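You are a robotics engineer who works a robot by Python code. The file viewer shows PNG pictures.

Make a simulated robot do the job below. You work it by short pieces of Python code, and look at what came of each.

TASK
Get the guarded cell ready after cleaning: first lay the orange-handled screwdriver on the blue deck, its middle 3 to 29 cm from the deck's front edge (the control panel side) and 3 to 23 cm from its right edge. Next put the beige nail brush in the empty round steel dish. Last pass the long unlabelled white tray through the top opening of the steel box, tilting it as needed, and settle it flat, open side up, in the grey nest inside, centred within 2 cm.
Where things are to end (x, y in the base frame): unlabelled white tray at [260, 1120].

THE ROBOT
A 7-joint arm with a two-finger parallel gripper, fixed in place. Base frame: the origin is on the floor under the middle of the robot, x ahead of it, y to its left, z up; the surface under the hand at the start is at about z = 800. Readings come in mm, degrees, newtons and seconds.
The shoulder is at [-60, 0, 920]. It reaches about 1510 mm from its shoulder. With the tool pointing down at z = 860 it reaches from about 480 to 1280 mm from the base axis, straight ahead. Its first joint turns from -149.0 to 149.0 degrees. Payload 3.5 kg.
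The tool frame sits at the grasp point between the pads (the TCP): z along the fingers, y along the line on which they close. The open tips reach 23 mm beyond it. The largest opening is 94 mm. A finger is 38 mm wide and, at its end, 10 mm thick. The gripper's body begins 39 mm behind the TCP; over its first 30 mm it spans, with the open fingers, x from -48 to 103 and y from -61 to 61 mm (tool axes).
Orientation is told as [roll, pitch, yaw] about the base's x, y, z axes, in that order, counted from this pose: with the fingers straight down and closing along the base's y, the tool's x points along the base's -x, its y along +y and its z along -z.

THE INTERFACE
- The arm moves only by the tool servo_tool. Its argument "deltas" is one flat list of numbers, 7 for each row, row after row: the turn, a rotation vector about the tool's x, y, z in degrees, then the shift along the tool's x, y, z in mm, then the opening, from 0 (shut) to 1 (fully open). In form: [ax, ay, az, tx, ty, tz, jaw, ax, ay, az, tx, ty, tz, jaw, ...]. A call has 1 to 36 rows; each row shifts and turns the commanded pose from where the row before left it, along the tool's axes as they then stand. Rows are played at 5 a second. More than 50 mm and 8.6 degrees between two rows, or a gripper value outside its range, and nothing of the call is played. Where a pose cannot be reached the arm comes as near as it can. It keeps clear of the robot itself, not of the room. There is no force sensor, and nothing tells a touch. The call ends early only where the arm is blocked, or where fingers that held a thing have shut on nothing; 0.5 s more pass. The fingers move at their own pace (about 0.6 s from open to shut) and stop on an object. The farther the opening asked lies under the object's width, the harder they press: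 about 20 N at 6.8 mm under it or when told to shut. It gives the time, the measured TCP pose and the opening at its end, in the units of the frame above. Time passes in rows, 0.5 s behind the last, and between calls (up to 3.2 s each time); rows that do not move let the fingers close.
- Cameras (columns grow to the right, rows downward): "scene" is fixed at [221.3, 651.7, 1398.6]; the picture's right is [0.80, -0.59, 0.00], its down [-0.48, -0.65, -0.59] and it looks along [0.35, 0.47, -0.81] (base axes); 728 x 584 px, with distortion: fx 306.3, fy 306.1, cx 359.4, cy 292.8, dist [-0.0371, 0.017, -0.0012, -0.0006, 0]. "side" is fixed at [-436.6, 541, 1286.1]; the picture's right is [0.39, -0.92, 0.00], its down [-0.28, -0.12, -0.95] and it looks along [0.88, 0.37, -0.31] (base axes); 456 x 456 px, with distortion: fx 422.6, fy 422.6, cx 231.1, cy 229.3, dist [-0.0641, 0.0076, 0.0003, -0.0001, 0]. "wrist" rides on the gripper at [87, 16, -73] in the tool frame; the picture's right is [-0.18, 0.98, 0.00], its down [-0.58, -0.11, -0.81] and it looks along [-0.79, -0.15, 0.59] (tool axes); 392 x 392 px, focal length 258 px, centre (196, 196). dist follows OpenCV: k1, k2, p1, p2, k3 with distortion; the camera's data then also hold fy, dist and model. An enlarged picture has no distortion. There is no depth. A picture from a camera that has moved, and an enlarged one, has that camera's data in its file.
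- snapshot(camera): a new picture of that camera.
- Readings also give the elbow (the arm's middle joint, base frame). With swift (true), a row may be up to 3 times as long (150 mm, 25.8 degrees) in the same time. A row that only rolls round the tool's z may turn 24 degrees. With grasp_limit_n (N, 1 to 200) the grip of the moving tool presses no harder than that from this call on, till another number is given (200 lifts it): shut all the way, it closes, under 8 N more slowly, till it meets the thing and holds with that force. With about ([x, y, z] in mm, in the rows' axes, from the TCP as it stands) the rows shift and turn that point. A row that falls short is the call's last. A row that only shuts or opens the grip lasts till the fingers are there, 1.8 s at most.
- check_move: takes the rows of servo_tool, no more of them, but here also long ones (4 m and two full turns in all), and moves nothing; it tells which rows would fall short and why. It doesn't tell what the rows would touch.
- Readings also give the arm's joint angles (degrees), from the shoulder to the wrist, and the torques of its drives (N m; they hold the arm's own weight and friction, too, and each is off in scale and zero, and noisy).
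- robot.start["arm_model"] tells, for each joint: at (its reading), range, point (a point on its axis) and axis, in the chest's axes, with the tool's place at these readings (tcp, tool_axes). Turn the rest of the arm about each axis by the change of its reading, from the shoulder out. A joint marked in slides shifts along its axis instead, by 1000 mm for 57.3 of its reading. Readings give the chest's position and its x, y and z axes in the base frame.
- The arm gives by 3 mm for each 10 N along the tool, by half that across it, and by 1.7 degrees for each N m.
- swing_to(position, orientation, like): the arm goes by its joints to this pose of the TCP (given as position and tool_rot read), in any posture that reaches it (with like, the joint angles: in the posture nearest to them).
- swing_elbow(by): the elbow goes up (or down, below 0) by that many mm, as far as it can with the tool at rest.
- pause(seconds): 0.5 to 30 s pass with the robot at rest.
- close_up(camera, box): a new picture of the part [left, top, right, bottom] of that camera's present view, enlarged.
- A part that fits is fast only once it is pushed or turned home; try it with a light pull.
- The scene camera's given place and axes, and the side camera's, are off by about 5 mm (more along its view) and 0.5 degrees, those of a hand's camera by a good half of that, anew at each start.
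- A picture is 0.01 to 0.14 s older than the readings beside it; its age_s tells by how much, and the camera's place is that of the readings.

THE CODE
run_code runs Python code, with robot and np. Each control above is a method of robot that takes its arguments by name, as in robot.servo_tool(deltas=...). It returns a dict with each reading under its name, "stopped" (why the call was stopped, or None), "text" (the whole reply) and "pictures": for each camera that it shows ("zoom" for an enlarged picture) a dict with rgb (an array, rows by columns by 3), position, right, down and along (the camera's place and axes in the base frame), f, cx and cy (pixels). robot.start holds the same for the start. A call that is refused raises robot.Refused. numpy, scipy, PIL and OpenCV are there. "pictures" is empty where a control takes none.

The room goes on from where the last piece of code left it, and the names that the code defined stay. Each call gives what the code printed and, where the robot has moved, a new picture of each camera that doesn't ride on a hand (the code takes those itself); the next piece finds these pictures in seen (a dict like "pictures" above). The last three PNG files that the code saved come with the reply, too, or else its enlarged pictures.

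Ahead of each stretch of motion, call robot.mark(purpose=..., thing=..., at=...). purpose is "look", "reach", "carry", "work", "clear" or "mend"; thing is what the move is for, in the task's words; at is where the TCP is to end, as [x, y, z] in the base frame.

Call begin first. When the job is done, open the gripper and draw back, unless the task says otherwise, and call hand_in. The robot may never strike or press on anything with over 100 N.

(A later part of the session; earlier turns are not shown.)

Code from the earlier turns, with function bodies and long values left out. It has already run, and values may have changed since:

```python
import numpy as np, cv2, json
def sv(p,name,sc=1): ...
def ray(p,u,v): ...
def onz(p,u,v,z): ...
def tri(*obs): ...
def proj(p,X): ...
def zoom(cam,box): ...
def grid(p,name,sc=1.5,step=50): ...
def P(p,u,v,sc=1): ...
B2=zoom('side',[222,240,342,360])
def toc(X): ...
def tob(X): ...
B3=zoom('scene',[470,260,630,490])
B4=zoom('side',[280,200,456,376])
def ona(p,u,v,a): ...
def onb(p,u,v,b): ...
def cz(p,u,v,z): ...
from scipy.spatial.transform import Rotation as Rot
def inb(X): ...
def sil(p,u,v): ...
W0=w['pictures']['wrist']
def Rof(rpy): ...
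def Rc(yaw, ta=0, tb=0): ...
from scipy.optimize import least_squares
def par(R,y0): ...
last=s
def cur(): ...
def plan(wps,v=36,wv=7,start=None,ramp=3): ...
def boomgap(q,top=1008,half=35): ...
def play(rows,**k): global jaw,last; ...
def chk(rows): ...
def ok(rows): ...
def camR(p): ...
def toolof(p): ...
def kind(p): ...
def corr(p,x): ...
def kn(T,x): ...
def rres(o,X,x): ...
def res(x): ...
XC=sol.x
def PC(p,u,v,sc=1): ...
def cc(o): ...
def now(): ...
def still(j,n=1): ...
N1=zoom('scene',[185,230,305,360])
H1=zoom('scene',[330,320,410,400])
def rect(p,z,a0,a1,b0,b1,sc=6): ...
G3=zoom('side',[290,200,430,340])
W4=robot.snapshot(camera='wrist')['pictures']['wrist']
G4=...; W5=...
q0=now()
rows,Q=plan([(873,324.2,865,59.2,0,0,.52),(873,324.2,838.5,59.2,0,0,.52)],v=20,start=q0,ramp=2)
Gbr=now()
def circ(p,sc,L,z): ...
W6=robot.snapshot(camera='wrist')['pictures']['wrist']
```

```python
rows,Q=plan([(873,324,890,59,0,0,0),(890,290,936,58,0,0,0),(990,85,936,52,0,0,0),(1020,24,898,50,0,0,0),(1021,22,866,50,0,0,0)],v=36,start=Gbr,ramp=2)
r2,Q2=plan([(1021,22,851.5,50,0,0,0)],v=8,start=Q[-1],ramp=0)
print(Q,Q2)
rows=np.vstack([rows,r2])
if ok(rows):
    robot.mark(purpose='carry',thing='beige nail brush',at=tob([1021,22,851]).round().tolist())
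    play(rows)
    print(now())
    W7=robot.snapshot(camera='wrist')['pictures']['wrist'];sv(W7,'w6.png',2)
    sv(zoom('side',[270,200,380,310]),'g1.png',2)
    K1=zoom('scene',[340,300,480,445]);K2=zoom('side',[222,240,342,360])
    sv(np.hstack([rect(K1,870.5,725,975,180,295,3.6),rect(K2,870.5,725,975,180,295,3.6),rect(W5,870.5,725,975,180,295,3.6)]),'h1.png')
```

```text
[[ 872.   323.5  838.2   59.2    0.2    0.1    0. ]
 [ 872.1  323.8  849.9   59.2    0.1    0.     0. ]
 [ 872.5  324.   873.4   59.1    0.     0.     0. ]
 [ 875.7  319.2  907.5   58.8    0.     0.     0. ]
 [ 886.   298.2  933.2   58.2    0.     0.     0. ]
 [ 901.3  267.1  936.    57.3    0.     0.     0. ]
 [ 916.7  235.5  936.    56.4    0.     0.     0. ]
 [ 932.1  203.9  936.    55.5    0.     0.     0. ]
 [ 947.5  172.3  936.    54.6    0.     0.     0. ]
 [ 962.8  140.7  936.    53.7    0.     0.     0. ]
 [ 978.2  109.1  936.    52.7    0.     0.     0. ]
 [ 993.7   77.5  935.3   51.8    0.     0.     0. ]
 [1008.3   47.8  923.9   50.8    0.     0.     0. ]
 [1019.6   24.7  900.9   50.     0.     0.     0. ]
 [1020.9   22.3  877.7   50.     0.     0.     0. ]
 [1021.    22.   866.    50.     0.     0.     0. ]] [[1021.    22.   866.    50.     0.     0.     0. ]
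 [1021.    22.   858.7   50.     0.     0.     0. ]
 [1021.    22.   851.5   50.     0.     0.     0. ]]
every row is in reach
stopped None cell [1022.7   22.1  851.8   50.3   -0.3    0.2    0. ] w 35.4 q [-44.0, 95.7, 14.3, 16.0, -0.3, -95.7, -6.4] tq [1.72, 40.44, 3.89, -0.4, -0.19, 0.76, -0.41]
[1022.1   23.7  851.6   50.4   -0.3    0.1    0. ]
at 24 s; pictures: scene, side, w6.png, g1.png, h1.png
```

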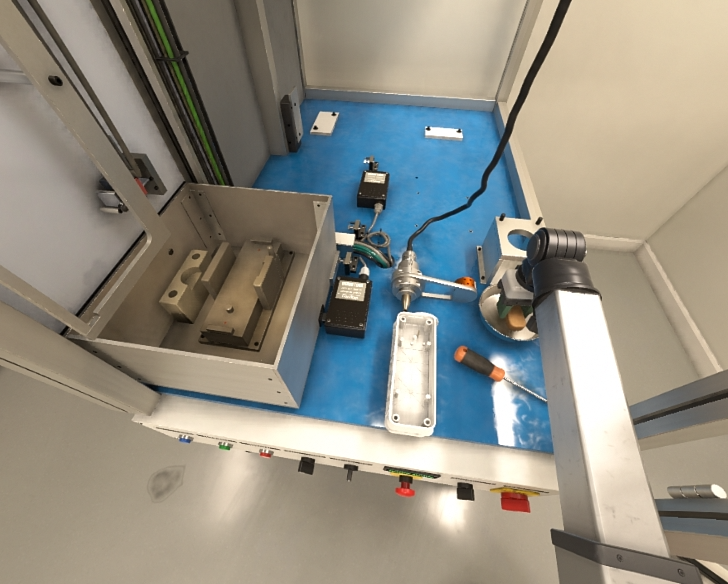

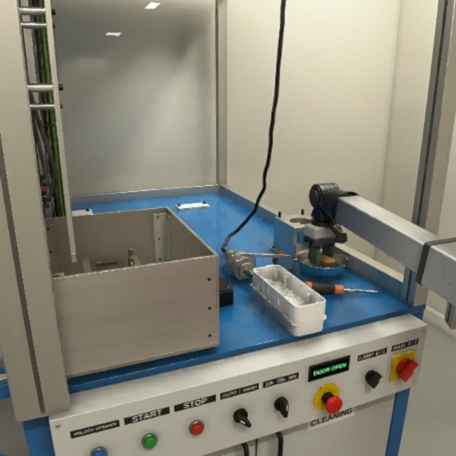

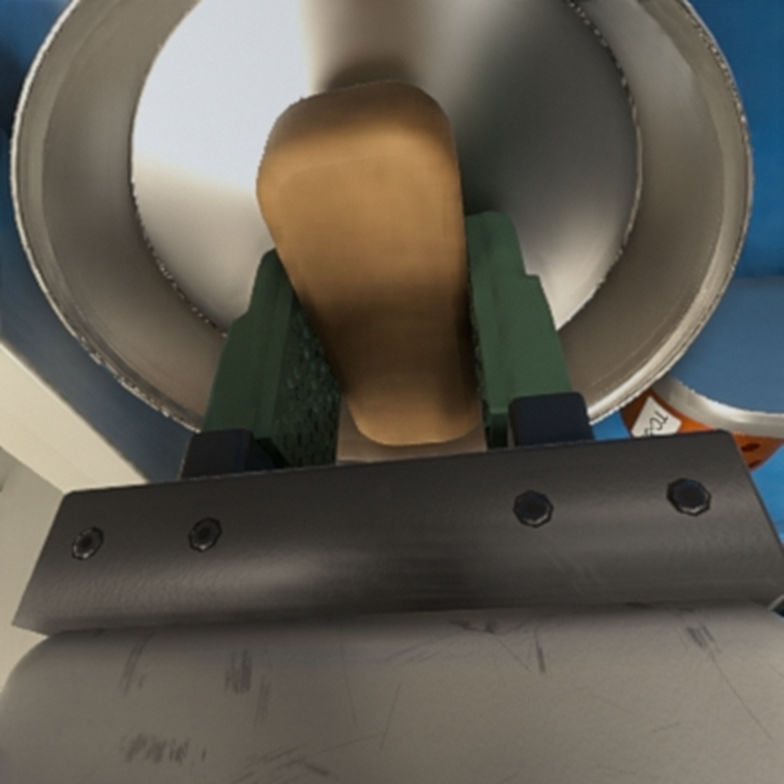

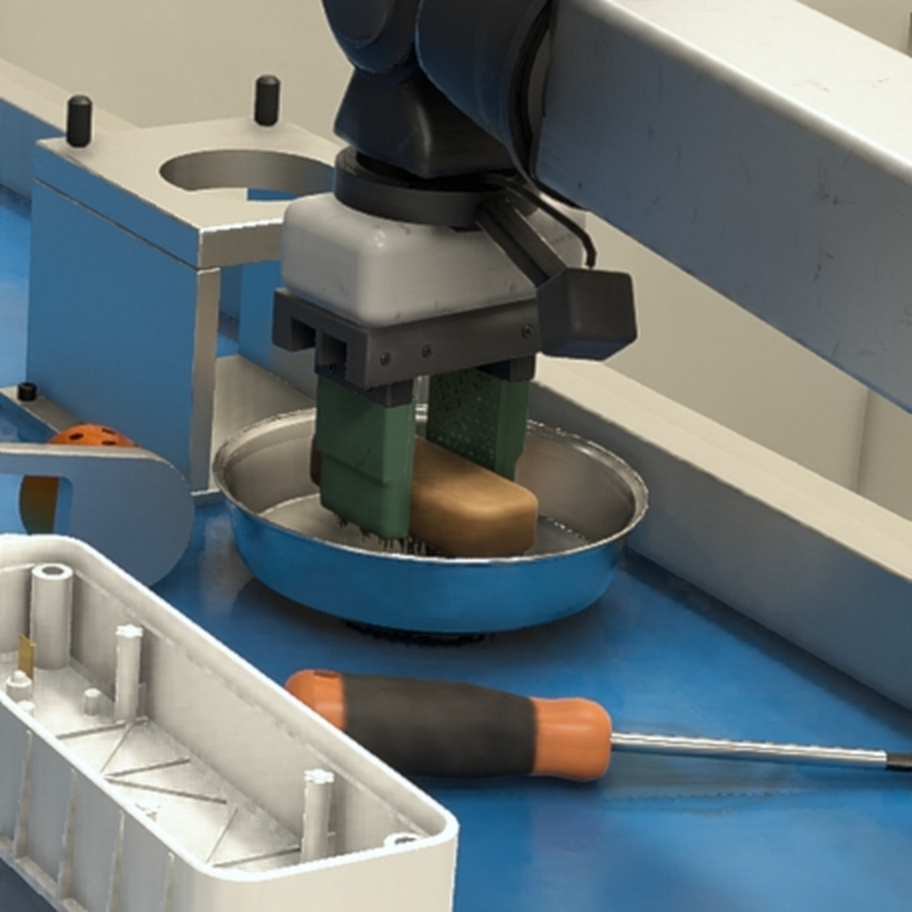

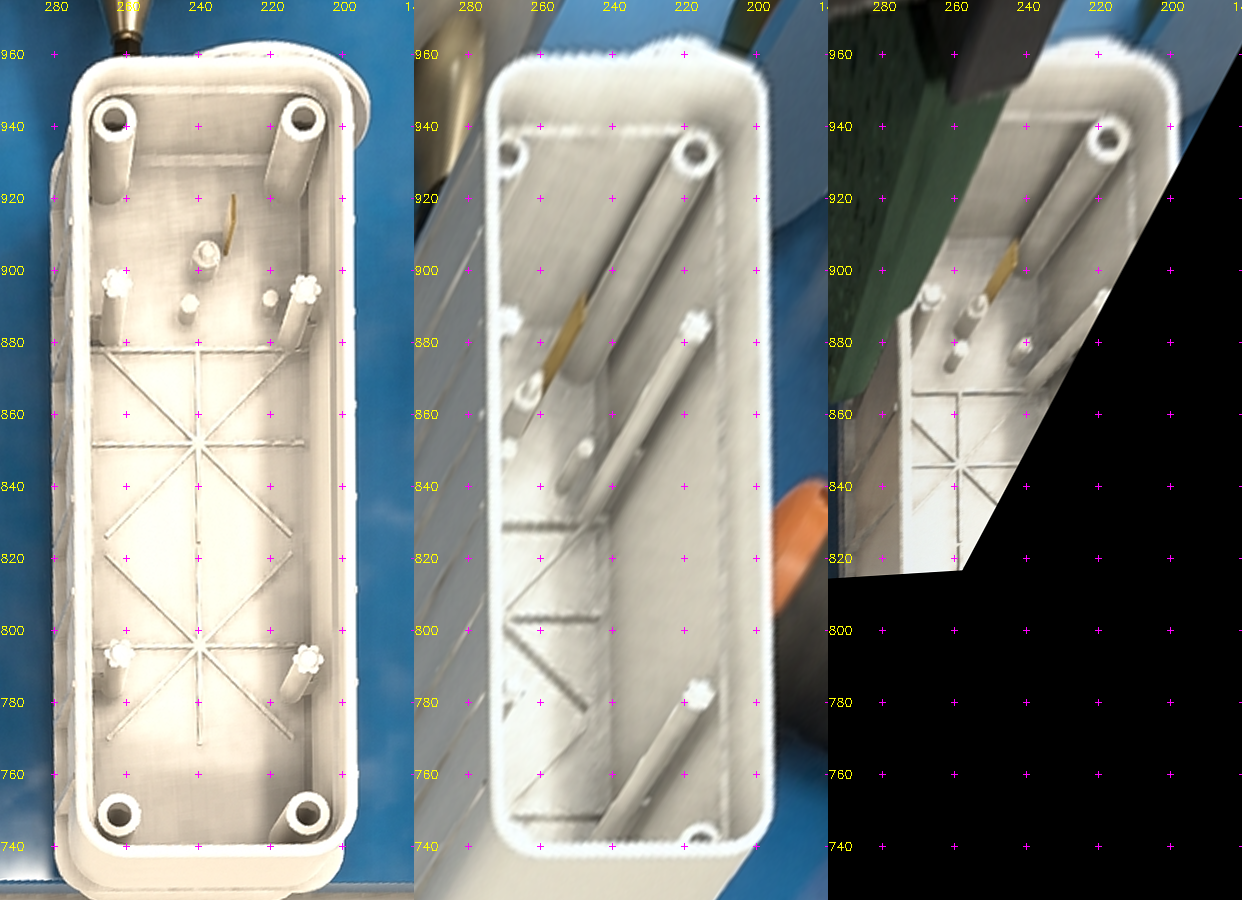

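```python
for z in (809,812,815): print(z,circ(W7,2,[(196,2),(143,90),(133,190),(165,275),(222,333),(575,2),(630,100),(637,205),(600,285),(562,328)],z))
for z in (839,842): print(z,circ(W7,2,[(66,2),(12,160),(60,325),(190,430),(697,2),(752,170),(710,315),(600,420)],z))
sv(np.hstack([rect(N1,876.5,835,1130,535,685,3),rect(N1,888,835,1130,535,685,3),rect(N1,922,835,1130,535,685,3)]),'h1.png')
print('front stop',[cz(*PC(N1,u,v,1.5),876.5) for u,v in [(465,702),(479,672),(298,682)]])
a_=cz(*PC(N1,465,702,1.5),876.5)[0];print(ona(*PC(N1,456,684,1.5),a_),ona(*PC(N1,287,664,1.5),a_))
print('back stop',[cz(*PC(N1,u,v,1.5),876.5) for u,v in [(730,101),(593,88)]])
a_=cz(*PC(N1,593,88,1.5),876.5)[0];print(ona(*PC(N1,585,67,1.5),a_),ona(*PC(N1,722,80,1.5),a_))
print('pin base',cz(*PC(N1,450,537,1.5),876.5),ona(*PC(N1,437,514,1.5),cz(*PC(N1,450,537,1.5),876.5)[0]))
print('walls',[cz(*PC(N1,u,v,1.5),922) for u,v in [(604,370),(692,172),(300,340),(442,88)]])
print('tray lower',[cz(*PC(K2,u,v,2),800) for u,v in [(330,516),(530,715),(600,722),(735,693)]])
print('tray flange',[ona(*PC(K2,u,v,2),a) for u,v,a in [(660,621,737.5),(660,628,734),(660,634,734)]],[cz(*PC(K1,u,v,1.5),830)[:2] for u,v in [(444,150),(391,730),(450,786),(640,812),(686,780)]])
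```

```text
809 (array([1021.5,   22.5]), np.float64(64.8))
812 (array([1019.2,   22.7]), np.float64(63.1))
815 (array([1016.9,   23. ]), np.float64(61.5))
839 (array([1021.5,   21.9]), np.float64(76.7))
842 (array([1018.4,   22.3]), np.float64(74.1))
front stop [array([852.2, 585.9, 876.5]), array([862.1, 585.7, 876.5]), array([851.1, 636.4, 876.5])]
[852.2 584.6 887.7] [852.2 636.5 885.4]
back stop [array([1096.8,  586. ,  876.5]), array([1095.7,  636.9,  876.5])]
[1095.7  636.8  886.9] [1095.7  585.8  888.1]
pin base [905.3 612.4 876.5] [905.3 611.9 889.4]
walls [array([942.5, 563.7, 922. ]), array([1022.7,  563.7,  922. ]), array([939.7, 657.4, 922. ]), array([1046.3,  657.1,  922. ])]
tray lower [array([875.3, 272.9, 800. ]), array([749.6, 272.5, 800. ]), array([739.1, 255.9, 800. ]), array([738.1, 211.8, 800. ])]
tray flange [array([737.5, 239.3, 829.6]), array([734. , 241.5, 829.7]), array([734. , 241.4, 827.8])] [array([947.5, 278.9]), array([747.9, 278. ]), array([735.1, 259.4]), array([736.4, 204.3]), array([747.1, 191.1])]
at 24 s; pictures: h1.png
```

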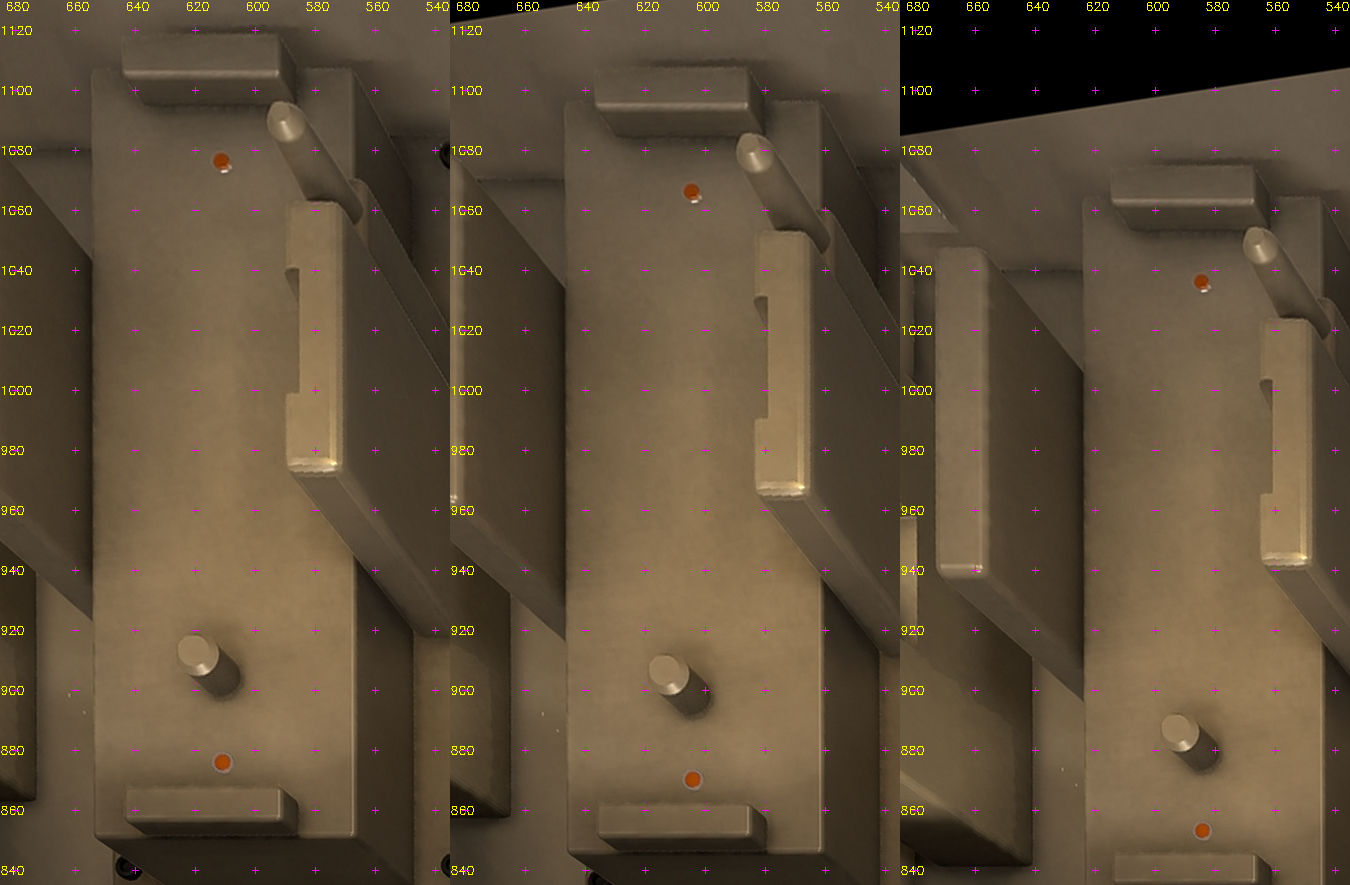

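```python
q0=now();q0[6]=.56
rows,Q=plan([(1019,25,890,50,0,0,.62),(975,85,928,48.5,0,0,.85),(872,208,934,45.6,0,0,1),(848.5,235.6,912,45.2,0,0,1)],v=36,start=q0,ramp=2)
print(Q)
if ok(rows):
    robot.mark(purpose='clear',thing='beige nail brush',at=tob(q0[:3]).round().tolist())
    play(still(.56))
    robot.mark(purpose='reach',thing='long unlabelled white tray',at=tob([848.5,235.6,875]).round().tolist())
    play(rows)
    print(now())
    W8=robot.snapshot(camera='wrist')['pictures']['wrist'];sv(W8,'w8.png',2.5)
    sv(zoom('scene',[440,260,620,440]),'g2.png',1.2)
    sv(np.hstack([rect(K1,871,790,975,180,295,5),rect(W8,871,790,975,180,295,5)]),'h1.png')
```

```text
[[1022.1   23.7  851.6   50.4   -0.3    0.1    0.6]
 [1021.9   23.8  862.6   50.3   -0.2    0.1    0.6]
 [1019.9   24.6  884.4   50.1   -0.     0.     0.6]
 [1007.7   39.2  909.4   49.5    0.     0.     0.7]
 [ 990.4   63.9  922.5   49.     0.     0.     0.8]
 [ 971.2   89.8  928.5   48.4    0.     0.     0.9]
 [ 950.6  115.4  930.6   47.7    0.     0.     0.9]
 [ 929.5  140.7  932.2   47.1    0.     0.     0.9]
 [ 908.1  165.7  933.3   46.5    0.     0.     1. ]
 [ 886.7  190.7  933.9   45.9    0.     0.     1. ]
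 [ 865.6  215.5  931.6   45.5    0.     0.     1. ]
 [ 854.   229.2  919.    45.3    0.     0.     1. ]
 [ 848.5  235.6  912.    45.2    0.     0.     1. ]]
every row is in reach
stopped None cell [1021.9   23.6  852.1   50.5    0.1    0.1    0.6] w 52.2 q [-43.9, 95.6, 14.3, 16.0, 0.2, -95.7, -6.5] tq [0.03, 42.53, 4.41, -0.55, -0.13, 0.71, -0.38]
stopped None cell [849.9 235.3 913.4  45.2  -0.    0.2   1. ] w 92.1 q [-57.1, 100.4, 10.3, 11.8, 0.0, -100.3, 11.8] tq [-0.62, 35.52, 7.54, 3.19, -0.03, 0.81, -0.41]
[849.2 235.5 912.7  45.2  -0.1   0.1   1. ]
at 28 s; pictures: scene, side, w8.png, g2.png, h1.png
```

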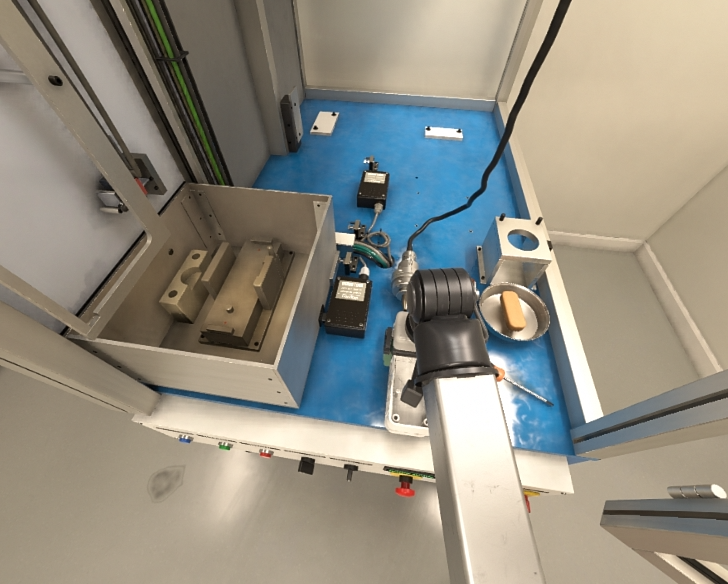

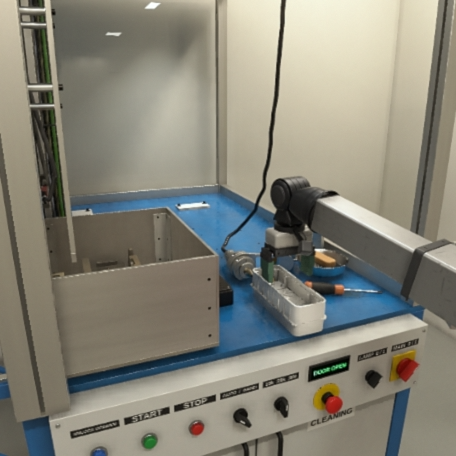

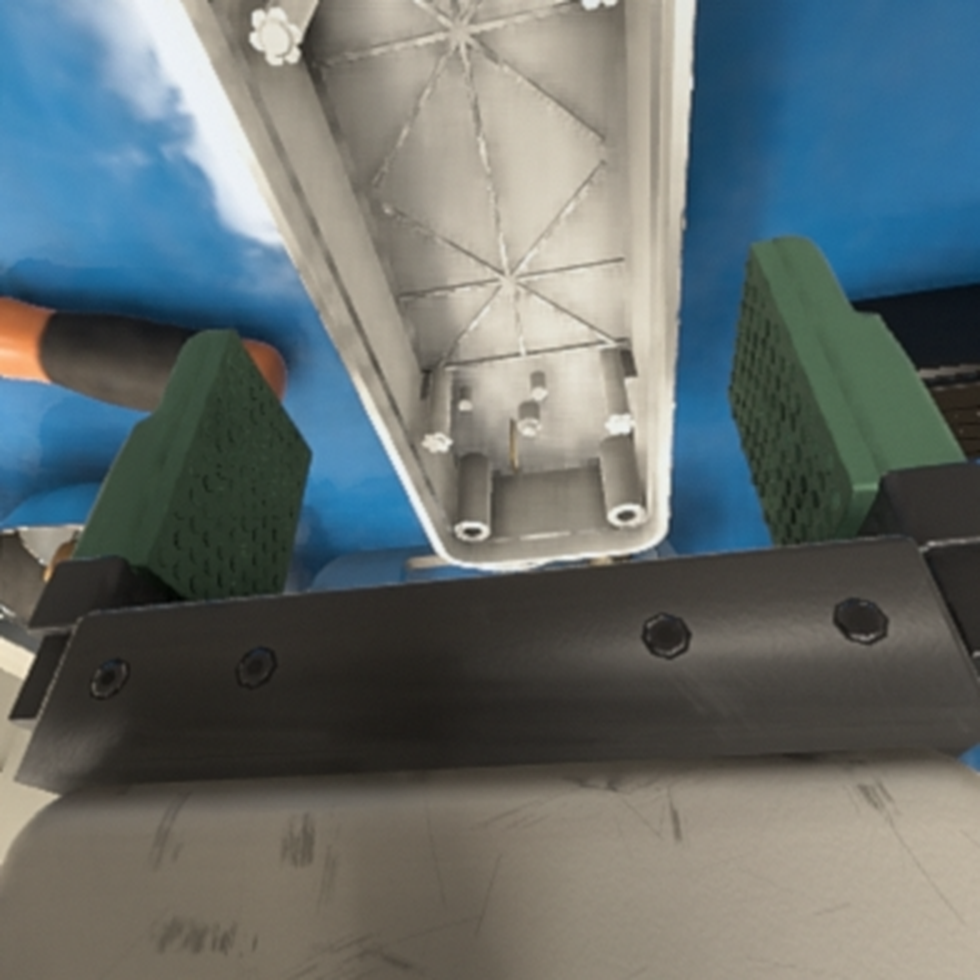

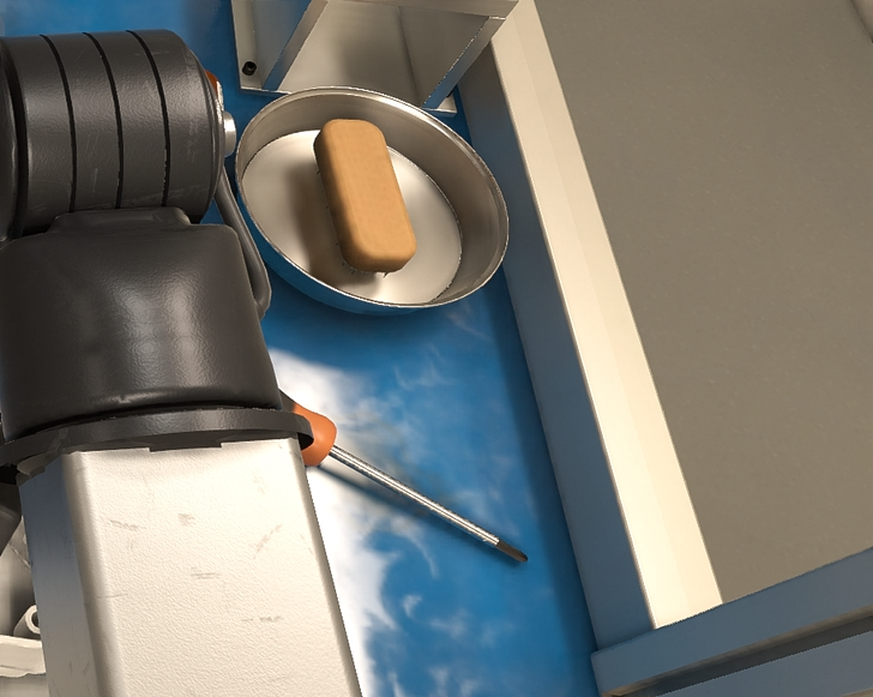

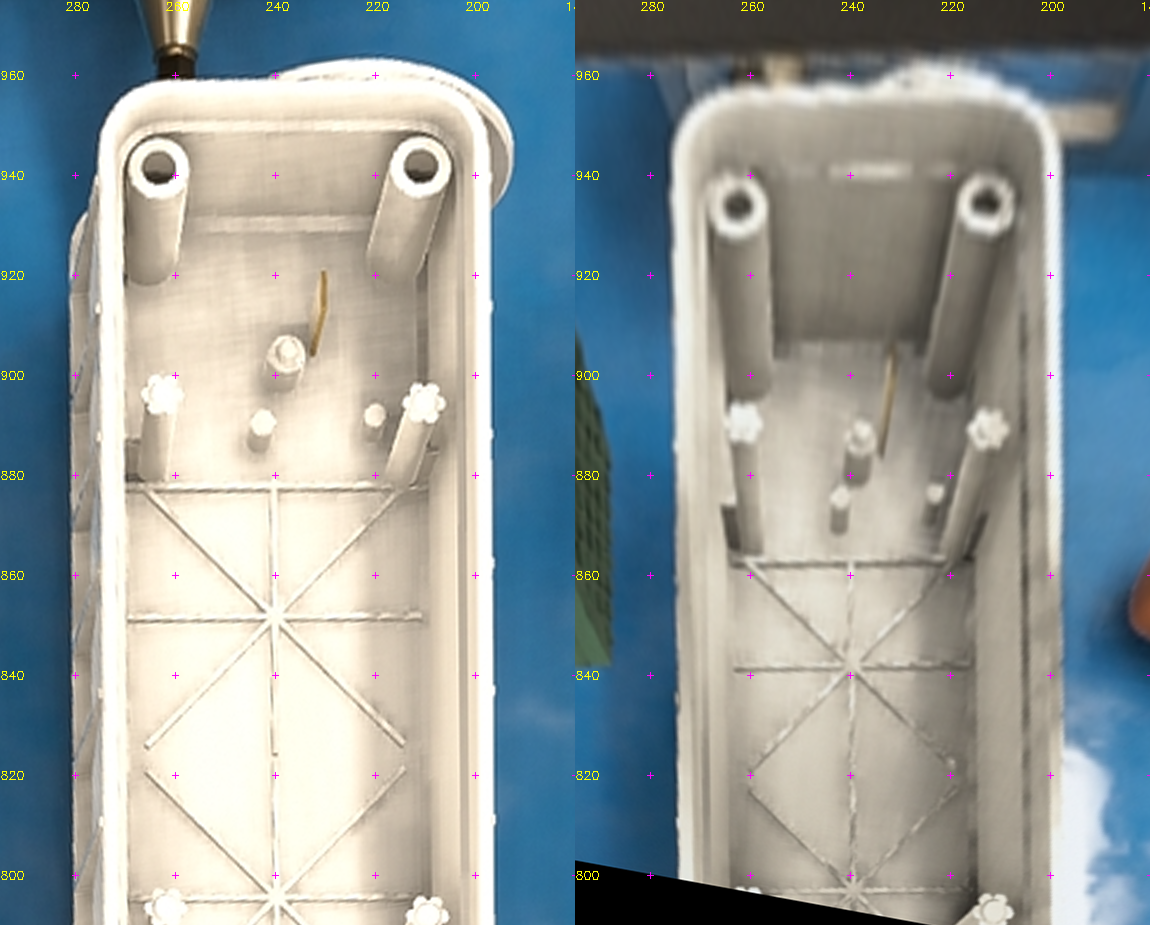

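```python
q0=now()
rows,Q=plan([(848.5,235.8,874,45.25,0,0,1)],v=16,start=q0,ramp=1)
play(np.vstack([rows,still(1),still(0)]))
Gt=now();print(Gt)
W9=robot.snapshot(camera='wrist')['pictures']['wrist'];sv(W9,'w9.png',2.5)
L1=zoom('side',[222,220,342,340]);sv(L1,'g1.png',2)
for tb in (0,-3,-6):
    rows,Q=plan([(846,236,900,45.2,0,0,0),(875,255,1020,45,0,tb/2,0),(925,335,1108,45,0,tb,0),(972,550,1108,45,0,tb/2,0),(979.5,606,1075,45,0,0,0),(979.5,610.5,1012,45,0,0,0)],v=32,start=Gt,ramp=3)
    ok(rows)
print(Q)
```

```text
stopped None cell [849.7 236.3 875.3  45.2   0.4  -0.2   0. ] w 82.2 q [-57.1, 98.0, 10.1, 11.6, 0.4, -97.7, 11.9] tq [-0.03, 32.27, 5.34, 0.81, -0.22, 0.8, -0.41]
[848.7 236.8 875.5  45.2   0.4  -0.2   0. ]
every row is in reach
every row is in reach
every row is in reach
[[ 848.7  236.8  875.5   45.2    0.4   -0.2    0. ]
 [ 847.4  236.4  883.4   45.2    0.2   -0.1    0. ]
 [ 846.   236.   899.2   45.2    0.    -0.     0. ]
 [ 847.6  236.9  923.    45.2    0.    -0.2    0. ]
 [ 853.7  240.3  954.1   45.1    0.    -0.9    0. ]
 [ 862.4  245.8  984.2   45.     0.    -1.8    0. ]
 [ 872.6  253.1 1013.4   45.     0.    -2.8    0. ]
 [ 883.4  263.8 1041.4   45.     0.    -3.7    0. ]
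 [ 894.9  279.1 1066.7   45.     0.    -4.5    0. ]
 [ 907.   298.2 1089.1   45.     0.    -5.3    0. ]
 [ 919.6  322.3 1105.4   45.     0.    -5.9    0. ]
 [ 930.8  351.8 1108.    45.     0.    -6.     0. ]
 [ 939.6  382.4 1108.    45.     0.    -5.8    0. ]
 [ 947.1  413.3 1108.    45.     0.    -5.5    0. ]
 [ 953.6  444.5 1108.    45.     0.    -5.1    0. ]
 [ 959.6  475.8 1108.    45.     0.    -4.6    0. ]
 [ 965.1  507.1 1108.    45.     0.    -4.     0. ]
 [ 970.2  538.6 1108.    45.     0.    -3.3    0. ]
 [ 974.9  569.5 1103.9   45.     0.    -2.2    0. ]
 [ 978.5  596.8 1088.2   45.     0.    -0.5    0. ]
 [ 979.5  608.2 1059.7   45.     0.     0.     0. ]
 [ 979.5  610.  1035.9   45.     0.     0.     0. ]
 [ 979.5  610.4 1020.    45.     0.     0.     0. ]
 [ 979.5  610.5 1012.    45.     0.     0.     0. ]]
at 30 s; pictures: scene, side, w9.png, g1.png
```

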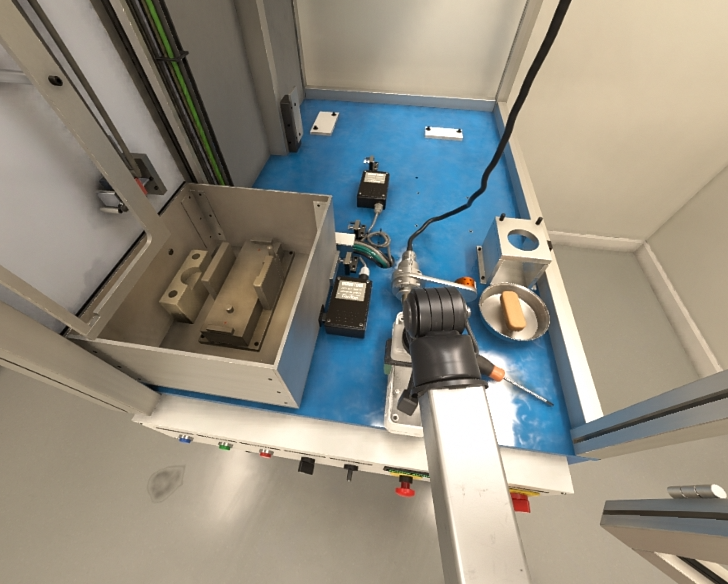

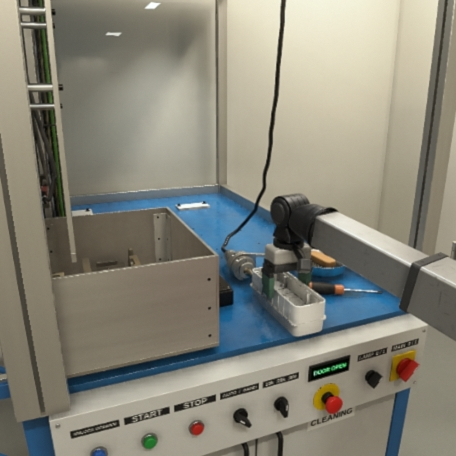

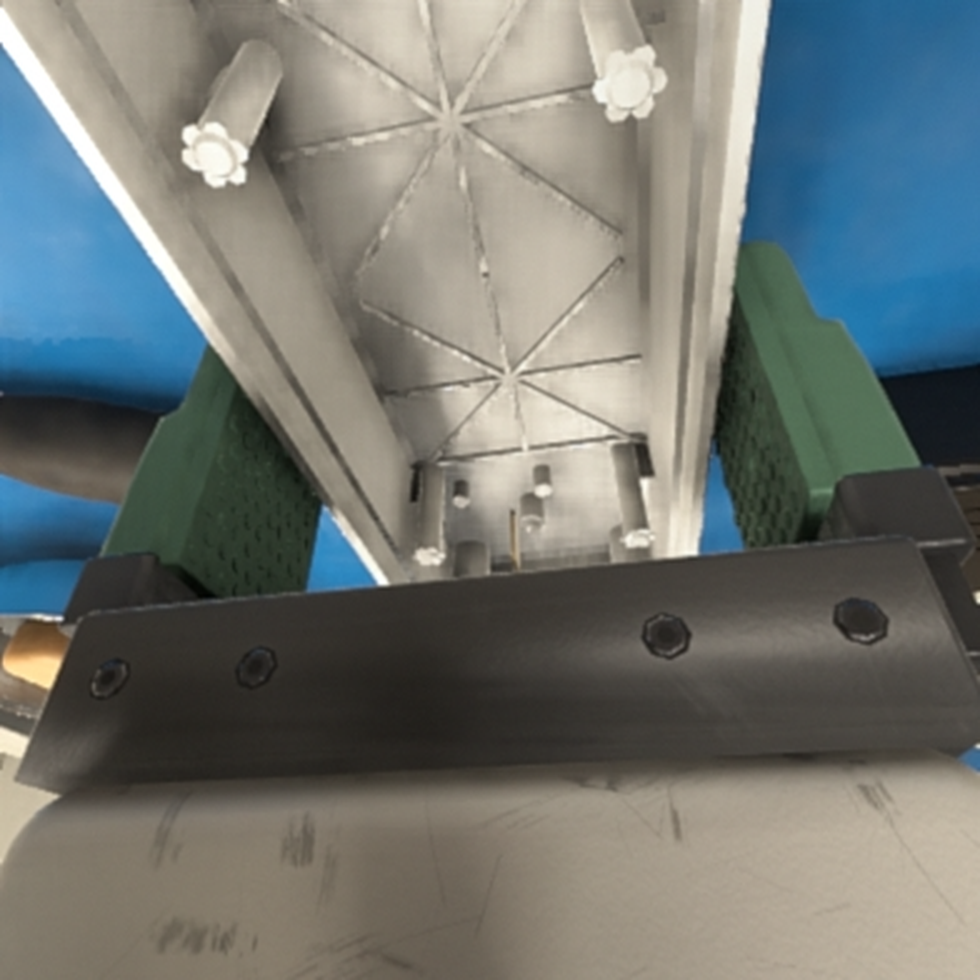

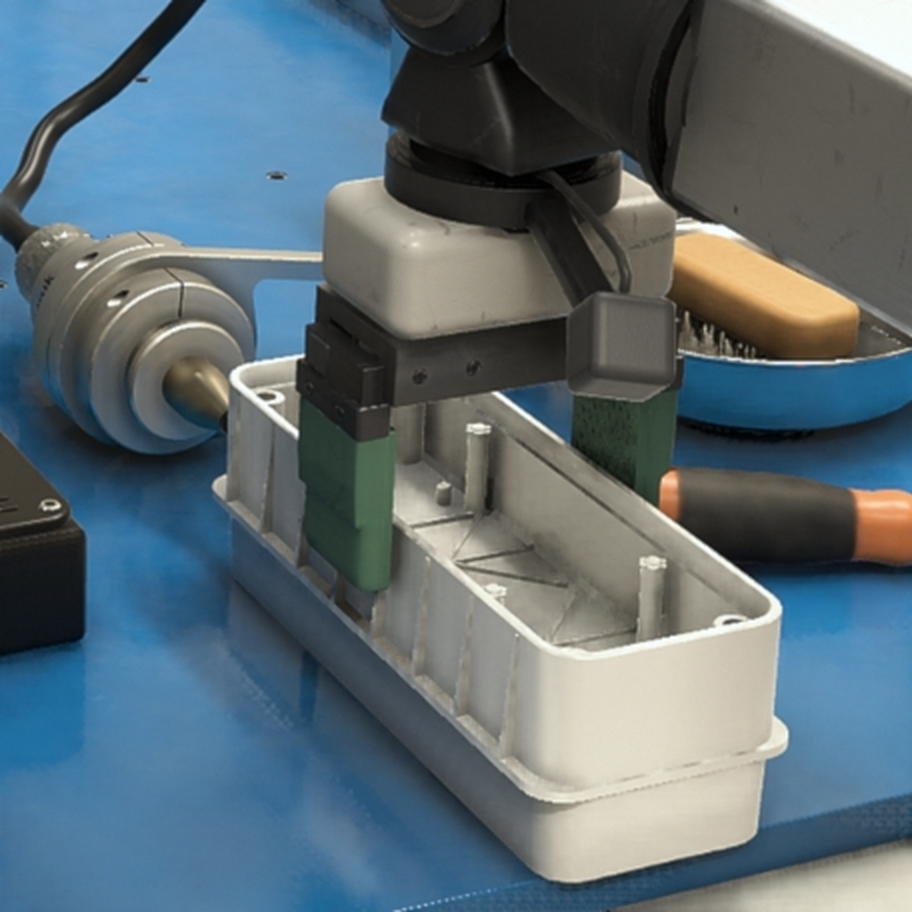

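```python
robot.mark(purpose='carry',thing='long unlabelled white tray',at=tob([979.5,610.5,952]).round().tolist())
rows,Q=plan([(846,236.5,893,45.2,0,0,0),(849,238,930,45.1,0,0,0)],v=24,start=Gt,ramp=2)
play(rows)
W10=robot.snapshot(camera='wrist')['pictures']['wrist'];sv(np.hstack([W9['rgb'],W10['rgb']]),'w9.png',1.7)
L2=zoom('side',[212,210,342,340]);sv(L2,'g1.png',2)
```

```text
stopped None cell [849.9 236.7 927.8  45.1  -0.2   0.1   0. ] w 80.6 q [-57.3, 101.3, 10.5, 11.9, -0.1, -101.5, 12.0] tq [-0.52, 38.23, 7.29, 2.92, -0.15, 0.72, -0.44]
at 32 s; pictures: scene, side, w9.png, g1.png
```

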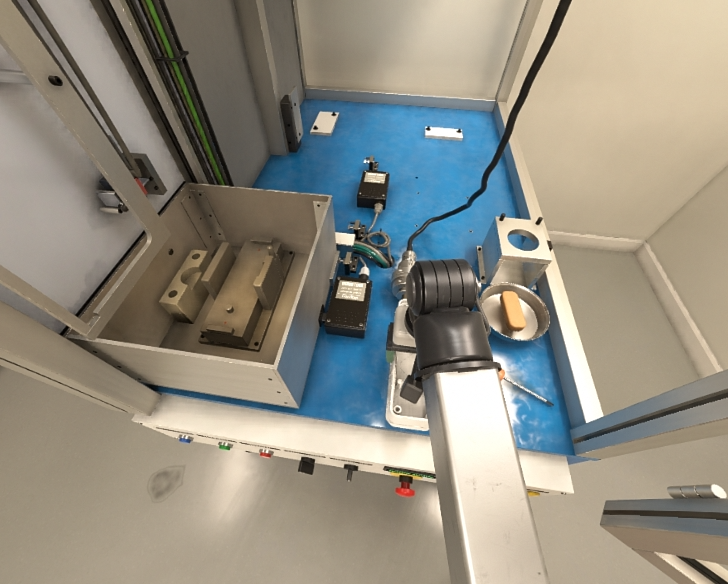

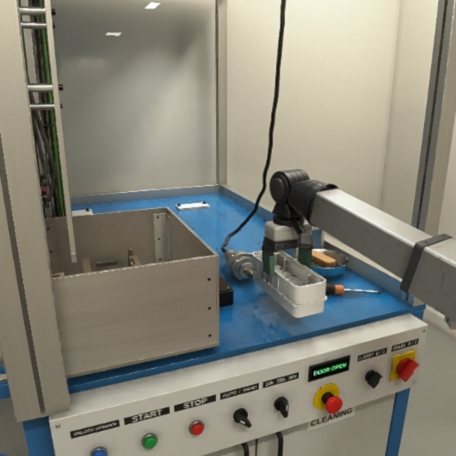

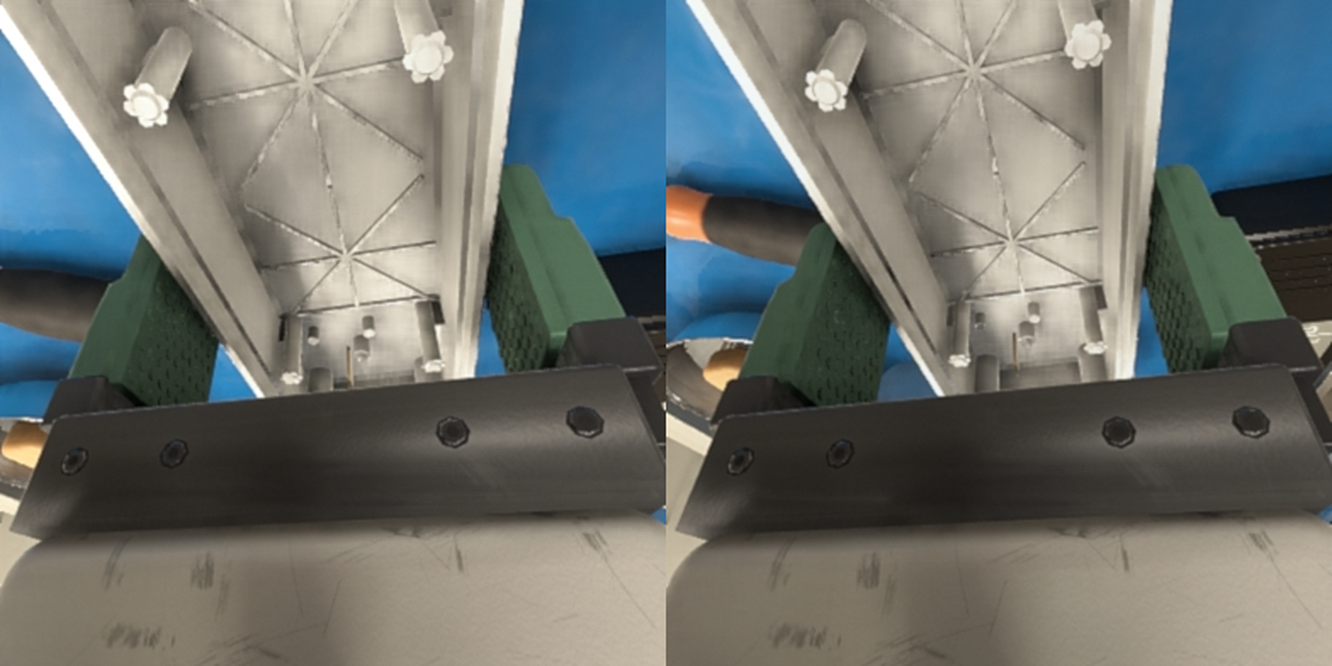

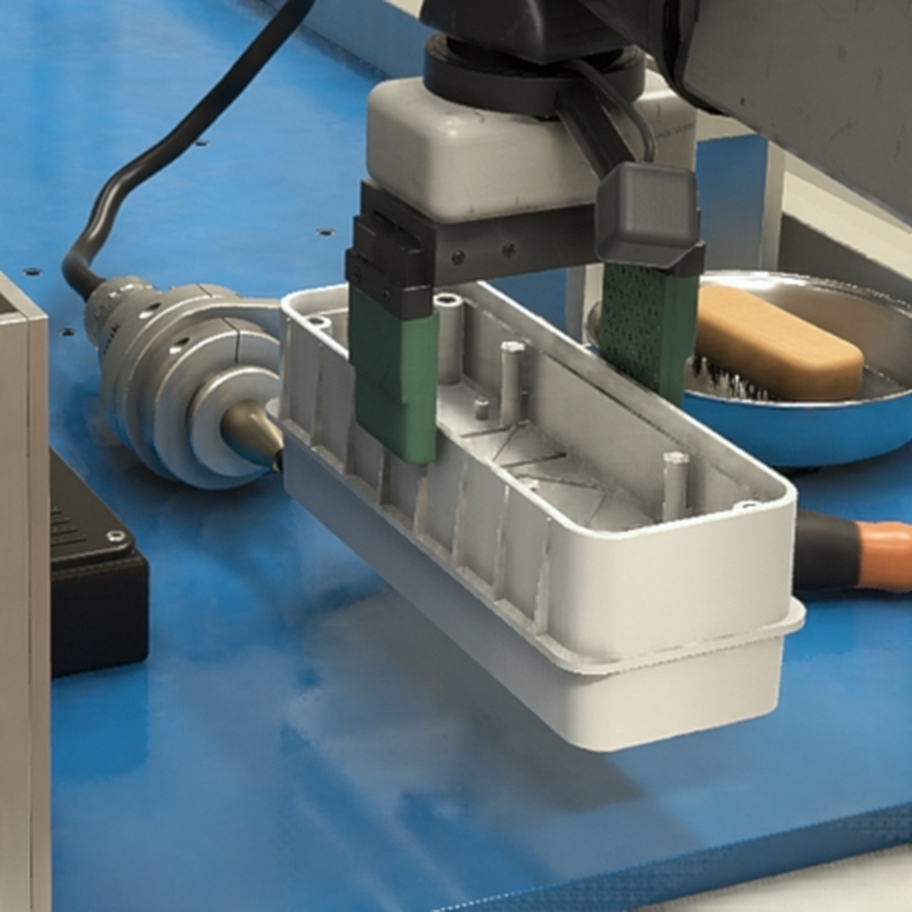

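```python
import time
r=robot.snapshot(camera='wrist');W11=r['pictures']['wrist'];print(r['text'])
fe9=np.array([(214,155),(630,83),(449,117),(509,378),(429,555),(638,538),(543,489),(485,270)],np.float32)
fe8=np.array([(276,37),(600,-10),(458,32),(508,279),(437,441),(619,424),(539,393),(487,170)],np.float32)
feK=[(651,574),(472,541),(548,546),(556,367),(655,256),(492,230),(554,254),(551,454)]
TP=np.array([tri(PC(W9,*a,2.5),PC(W8,*b,2.5),PC(K1,*c,1.5))[0] for a,b,c in zip(fe9,fe8,feK)])
print(toc(TP))
zs=[862.5,862.5,832,832,862.5,862.5,838,832]
TP=np.array([onz(*PC(W9,*a,2.5),z) for a,z in zip(fe9,zs)]);print(toc(TP))
T9=toolof(W9);TPt=(TP-T9[0])@T9[1]
def gray(p): return cv2.cvtColor(p['rgb'],cv2.COLOR_RGB2GRAY)
def slip(Wn):
    p0=((fe9+.5)/2.5-.5).astype(np.float32)
    p1,st,_=cv2.calcOpticalFlowPyrLK(gray(W9),gray(Wn),p0,None,winSize=(21,21),maxLevel=3)
    Tn=toolof(Wn);q=corr(Wn,XC);c=np.array([0,0,23.])
    def f(x):
        X=Rot.from_rotvec(np.radians(x[3:])).apply(TPt-c)+c+x[:3]
        return (proj(q,X@Tn[1].T+Tn[0])-p1).ravel()
    so=least_squares(f,np.zeros(6),loss='soft_l1');print('shift',so.x.round(2).tolist(),'res',np.abs(so.fun).reshape(-1,2).max(1));return so.x
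slip(W10);slip(W11)
print(np.abs(gray(W10).astype(int)-gray(W11)).mean())
sv(np.hstack([W10['rgb'],W11['rgb']]),'w9.png',1.7)
```

```text
taken
[[795.8 207.8 860.2]
 [795.7 261.7 866.7]
 [810.5 235.  828. ]
 [867.3 236.5 835.5]
 [899.  209.7 862.8]
 [899.3 262.7 864.1]
 [905.7 239.9 841.4]
 [837.4 236.4 835. ]]
[[795.2 209.  862.5]
 [796.5 263.2 862.5]
 [809.  236.6 832. ]
 [871.1 237.1 832. ]
 [900.6 210.4 862.5]
 [902.7 264.2 862.5]
 [910.6 240.6 838. ]
 [839.8 237.  832. ]]
shift [-0.77, 0.08, 7.95, -0.71, -0.41, -0.02] res [ 1.2  1.  24.2  0.7  9.3  8.5  1.   0.8]
shift [-1.01, -0.04, 8.01, 0.06, -0.51, -0.09] res [1.  0.4 0.3 1.1 8.7 9.  1.2 1.1]
6.216264056643065
at 32 s; pictures: w9.png
```

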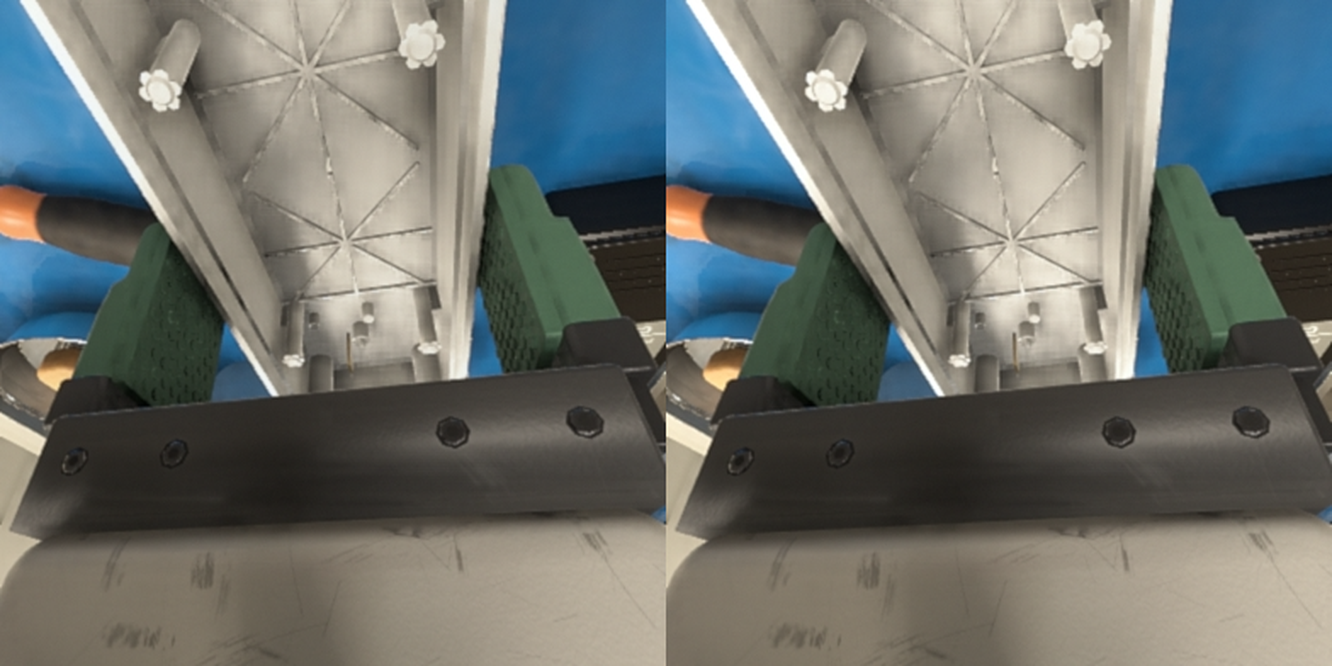

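```python
print(last['t'])
r=robot.pause(seconds=1.5);print(r['text']);last=r
W12=robot.snapshot(camera='wrist')['pictures']['wrist'];slip(W12)
def flow(Wa,Wb):
    m=np.zeros((392,392),np.uint8);cv2.fillPoly(m,[np.array([[30,5],[285,5],[265,205],[170,210]])],255)
    p0=cv2.goodFeaturesToTrack(gray(Wa),60,0.03,6,mask=m);p1,st,_=cv2.calcOpticalFlowPyrLK(gray(Wa),gray(Wb),p0,None,winSize=(15,15),maxLevel=2)
    print('flow px',np.median((p1-p0)[st[:,0]==1,0],axis=0).round(2).tolist())
flow(W10,W11);flow(W11,W12)
print(ona(*PC(K2,660,492,2),737.5),ona(*PC(L1,660,645,2),737.5),ona(*PC(L2,690,526,2),738.5))
print(now())
sv(zoom('side',[245,235,305,295]),'g1.png',2)
sv(zoom('scene',[365,300,435,400]),'g2.png',1.4)
```

```text
31.6
t: 33.1
position: [433.7, 768.3, 927.8]
tool_rot: [-0.2, 0.1, 45.2]
width: 80.6
joint angles: [-57.3, 101.3, 10.5, 11.9, -0.1, -101.5, 12.0]
joint torques: [-0.32, 37.78, 8.27, 3.25, -0.11, 0.8, -0.4]
elbow: [380.4, 686.4, 1081.9]
chest position: [-59.7, 2.2, 919.6]
chest axes: [[1.0, 0.0, 0.0004], [0.0, 1.0, -0.0016], [-0.0004, 0.0016, 1.0]]
shift [-1.02, -0.03, 8.04, 0.04, -0.57, -0.12] res [1.  0.4 0.3 1.1 8.7 8.8 1.3 1.1]
flow px [-0.009999999776482582, 0.019999999552965164]
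flow px [0.009999999776482582, 0.0]
[737.5 242.3 870.6] [737.5 242.7 870.5] [738.5 241.6 915.5]
[848.9 237.8 928.1  45.2  -0.2   0.2   0. ]
at 33 s; pictures: scene, side, g1.png, g2.png
```

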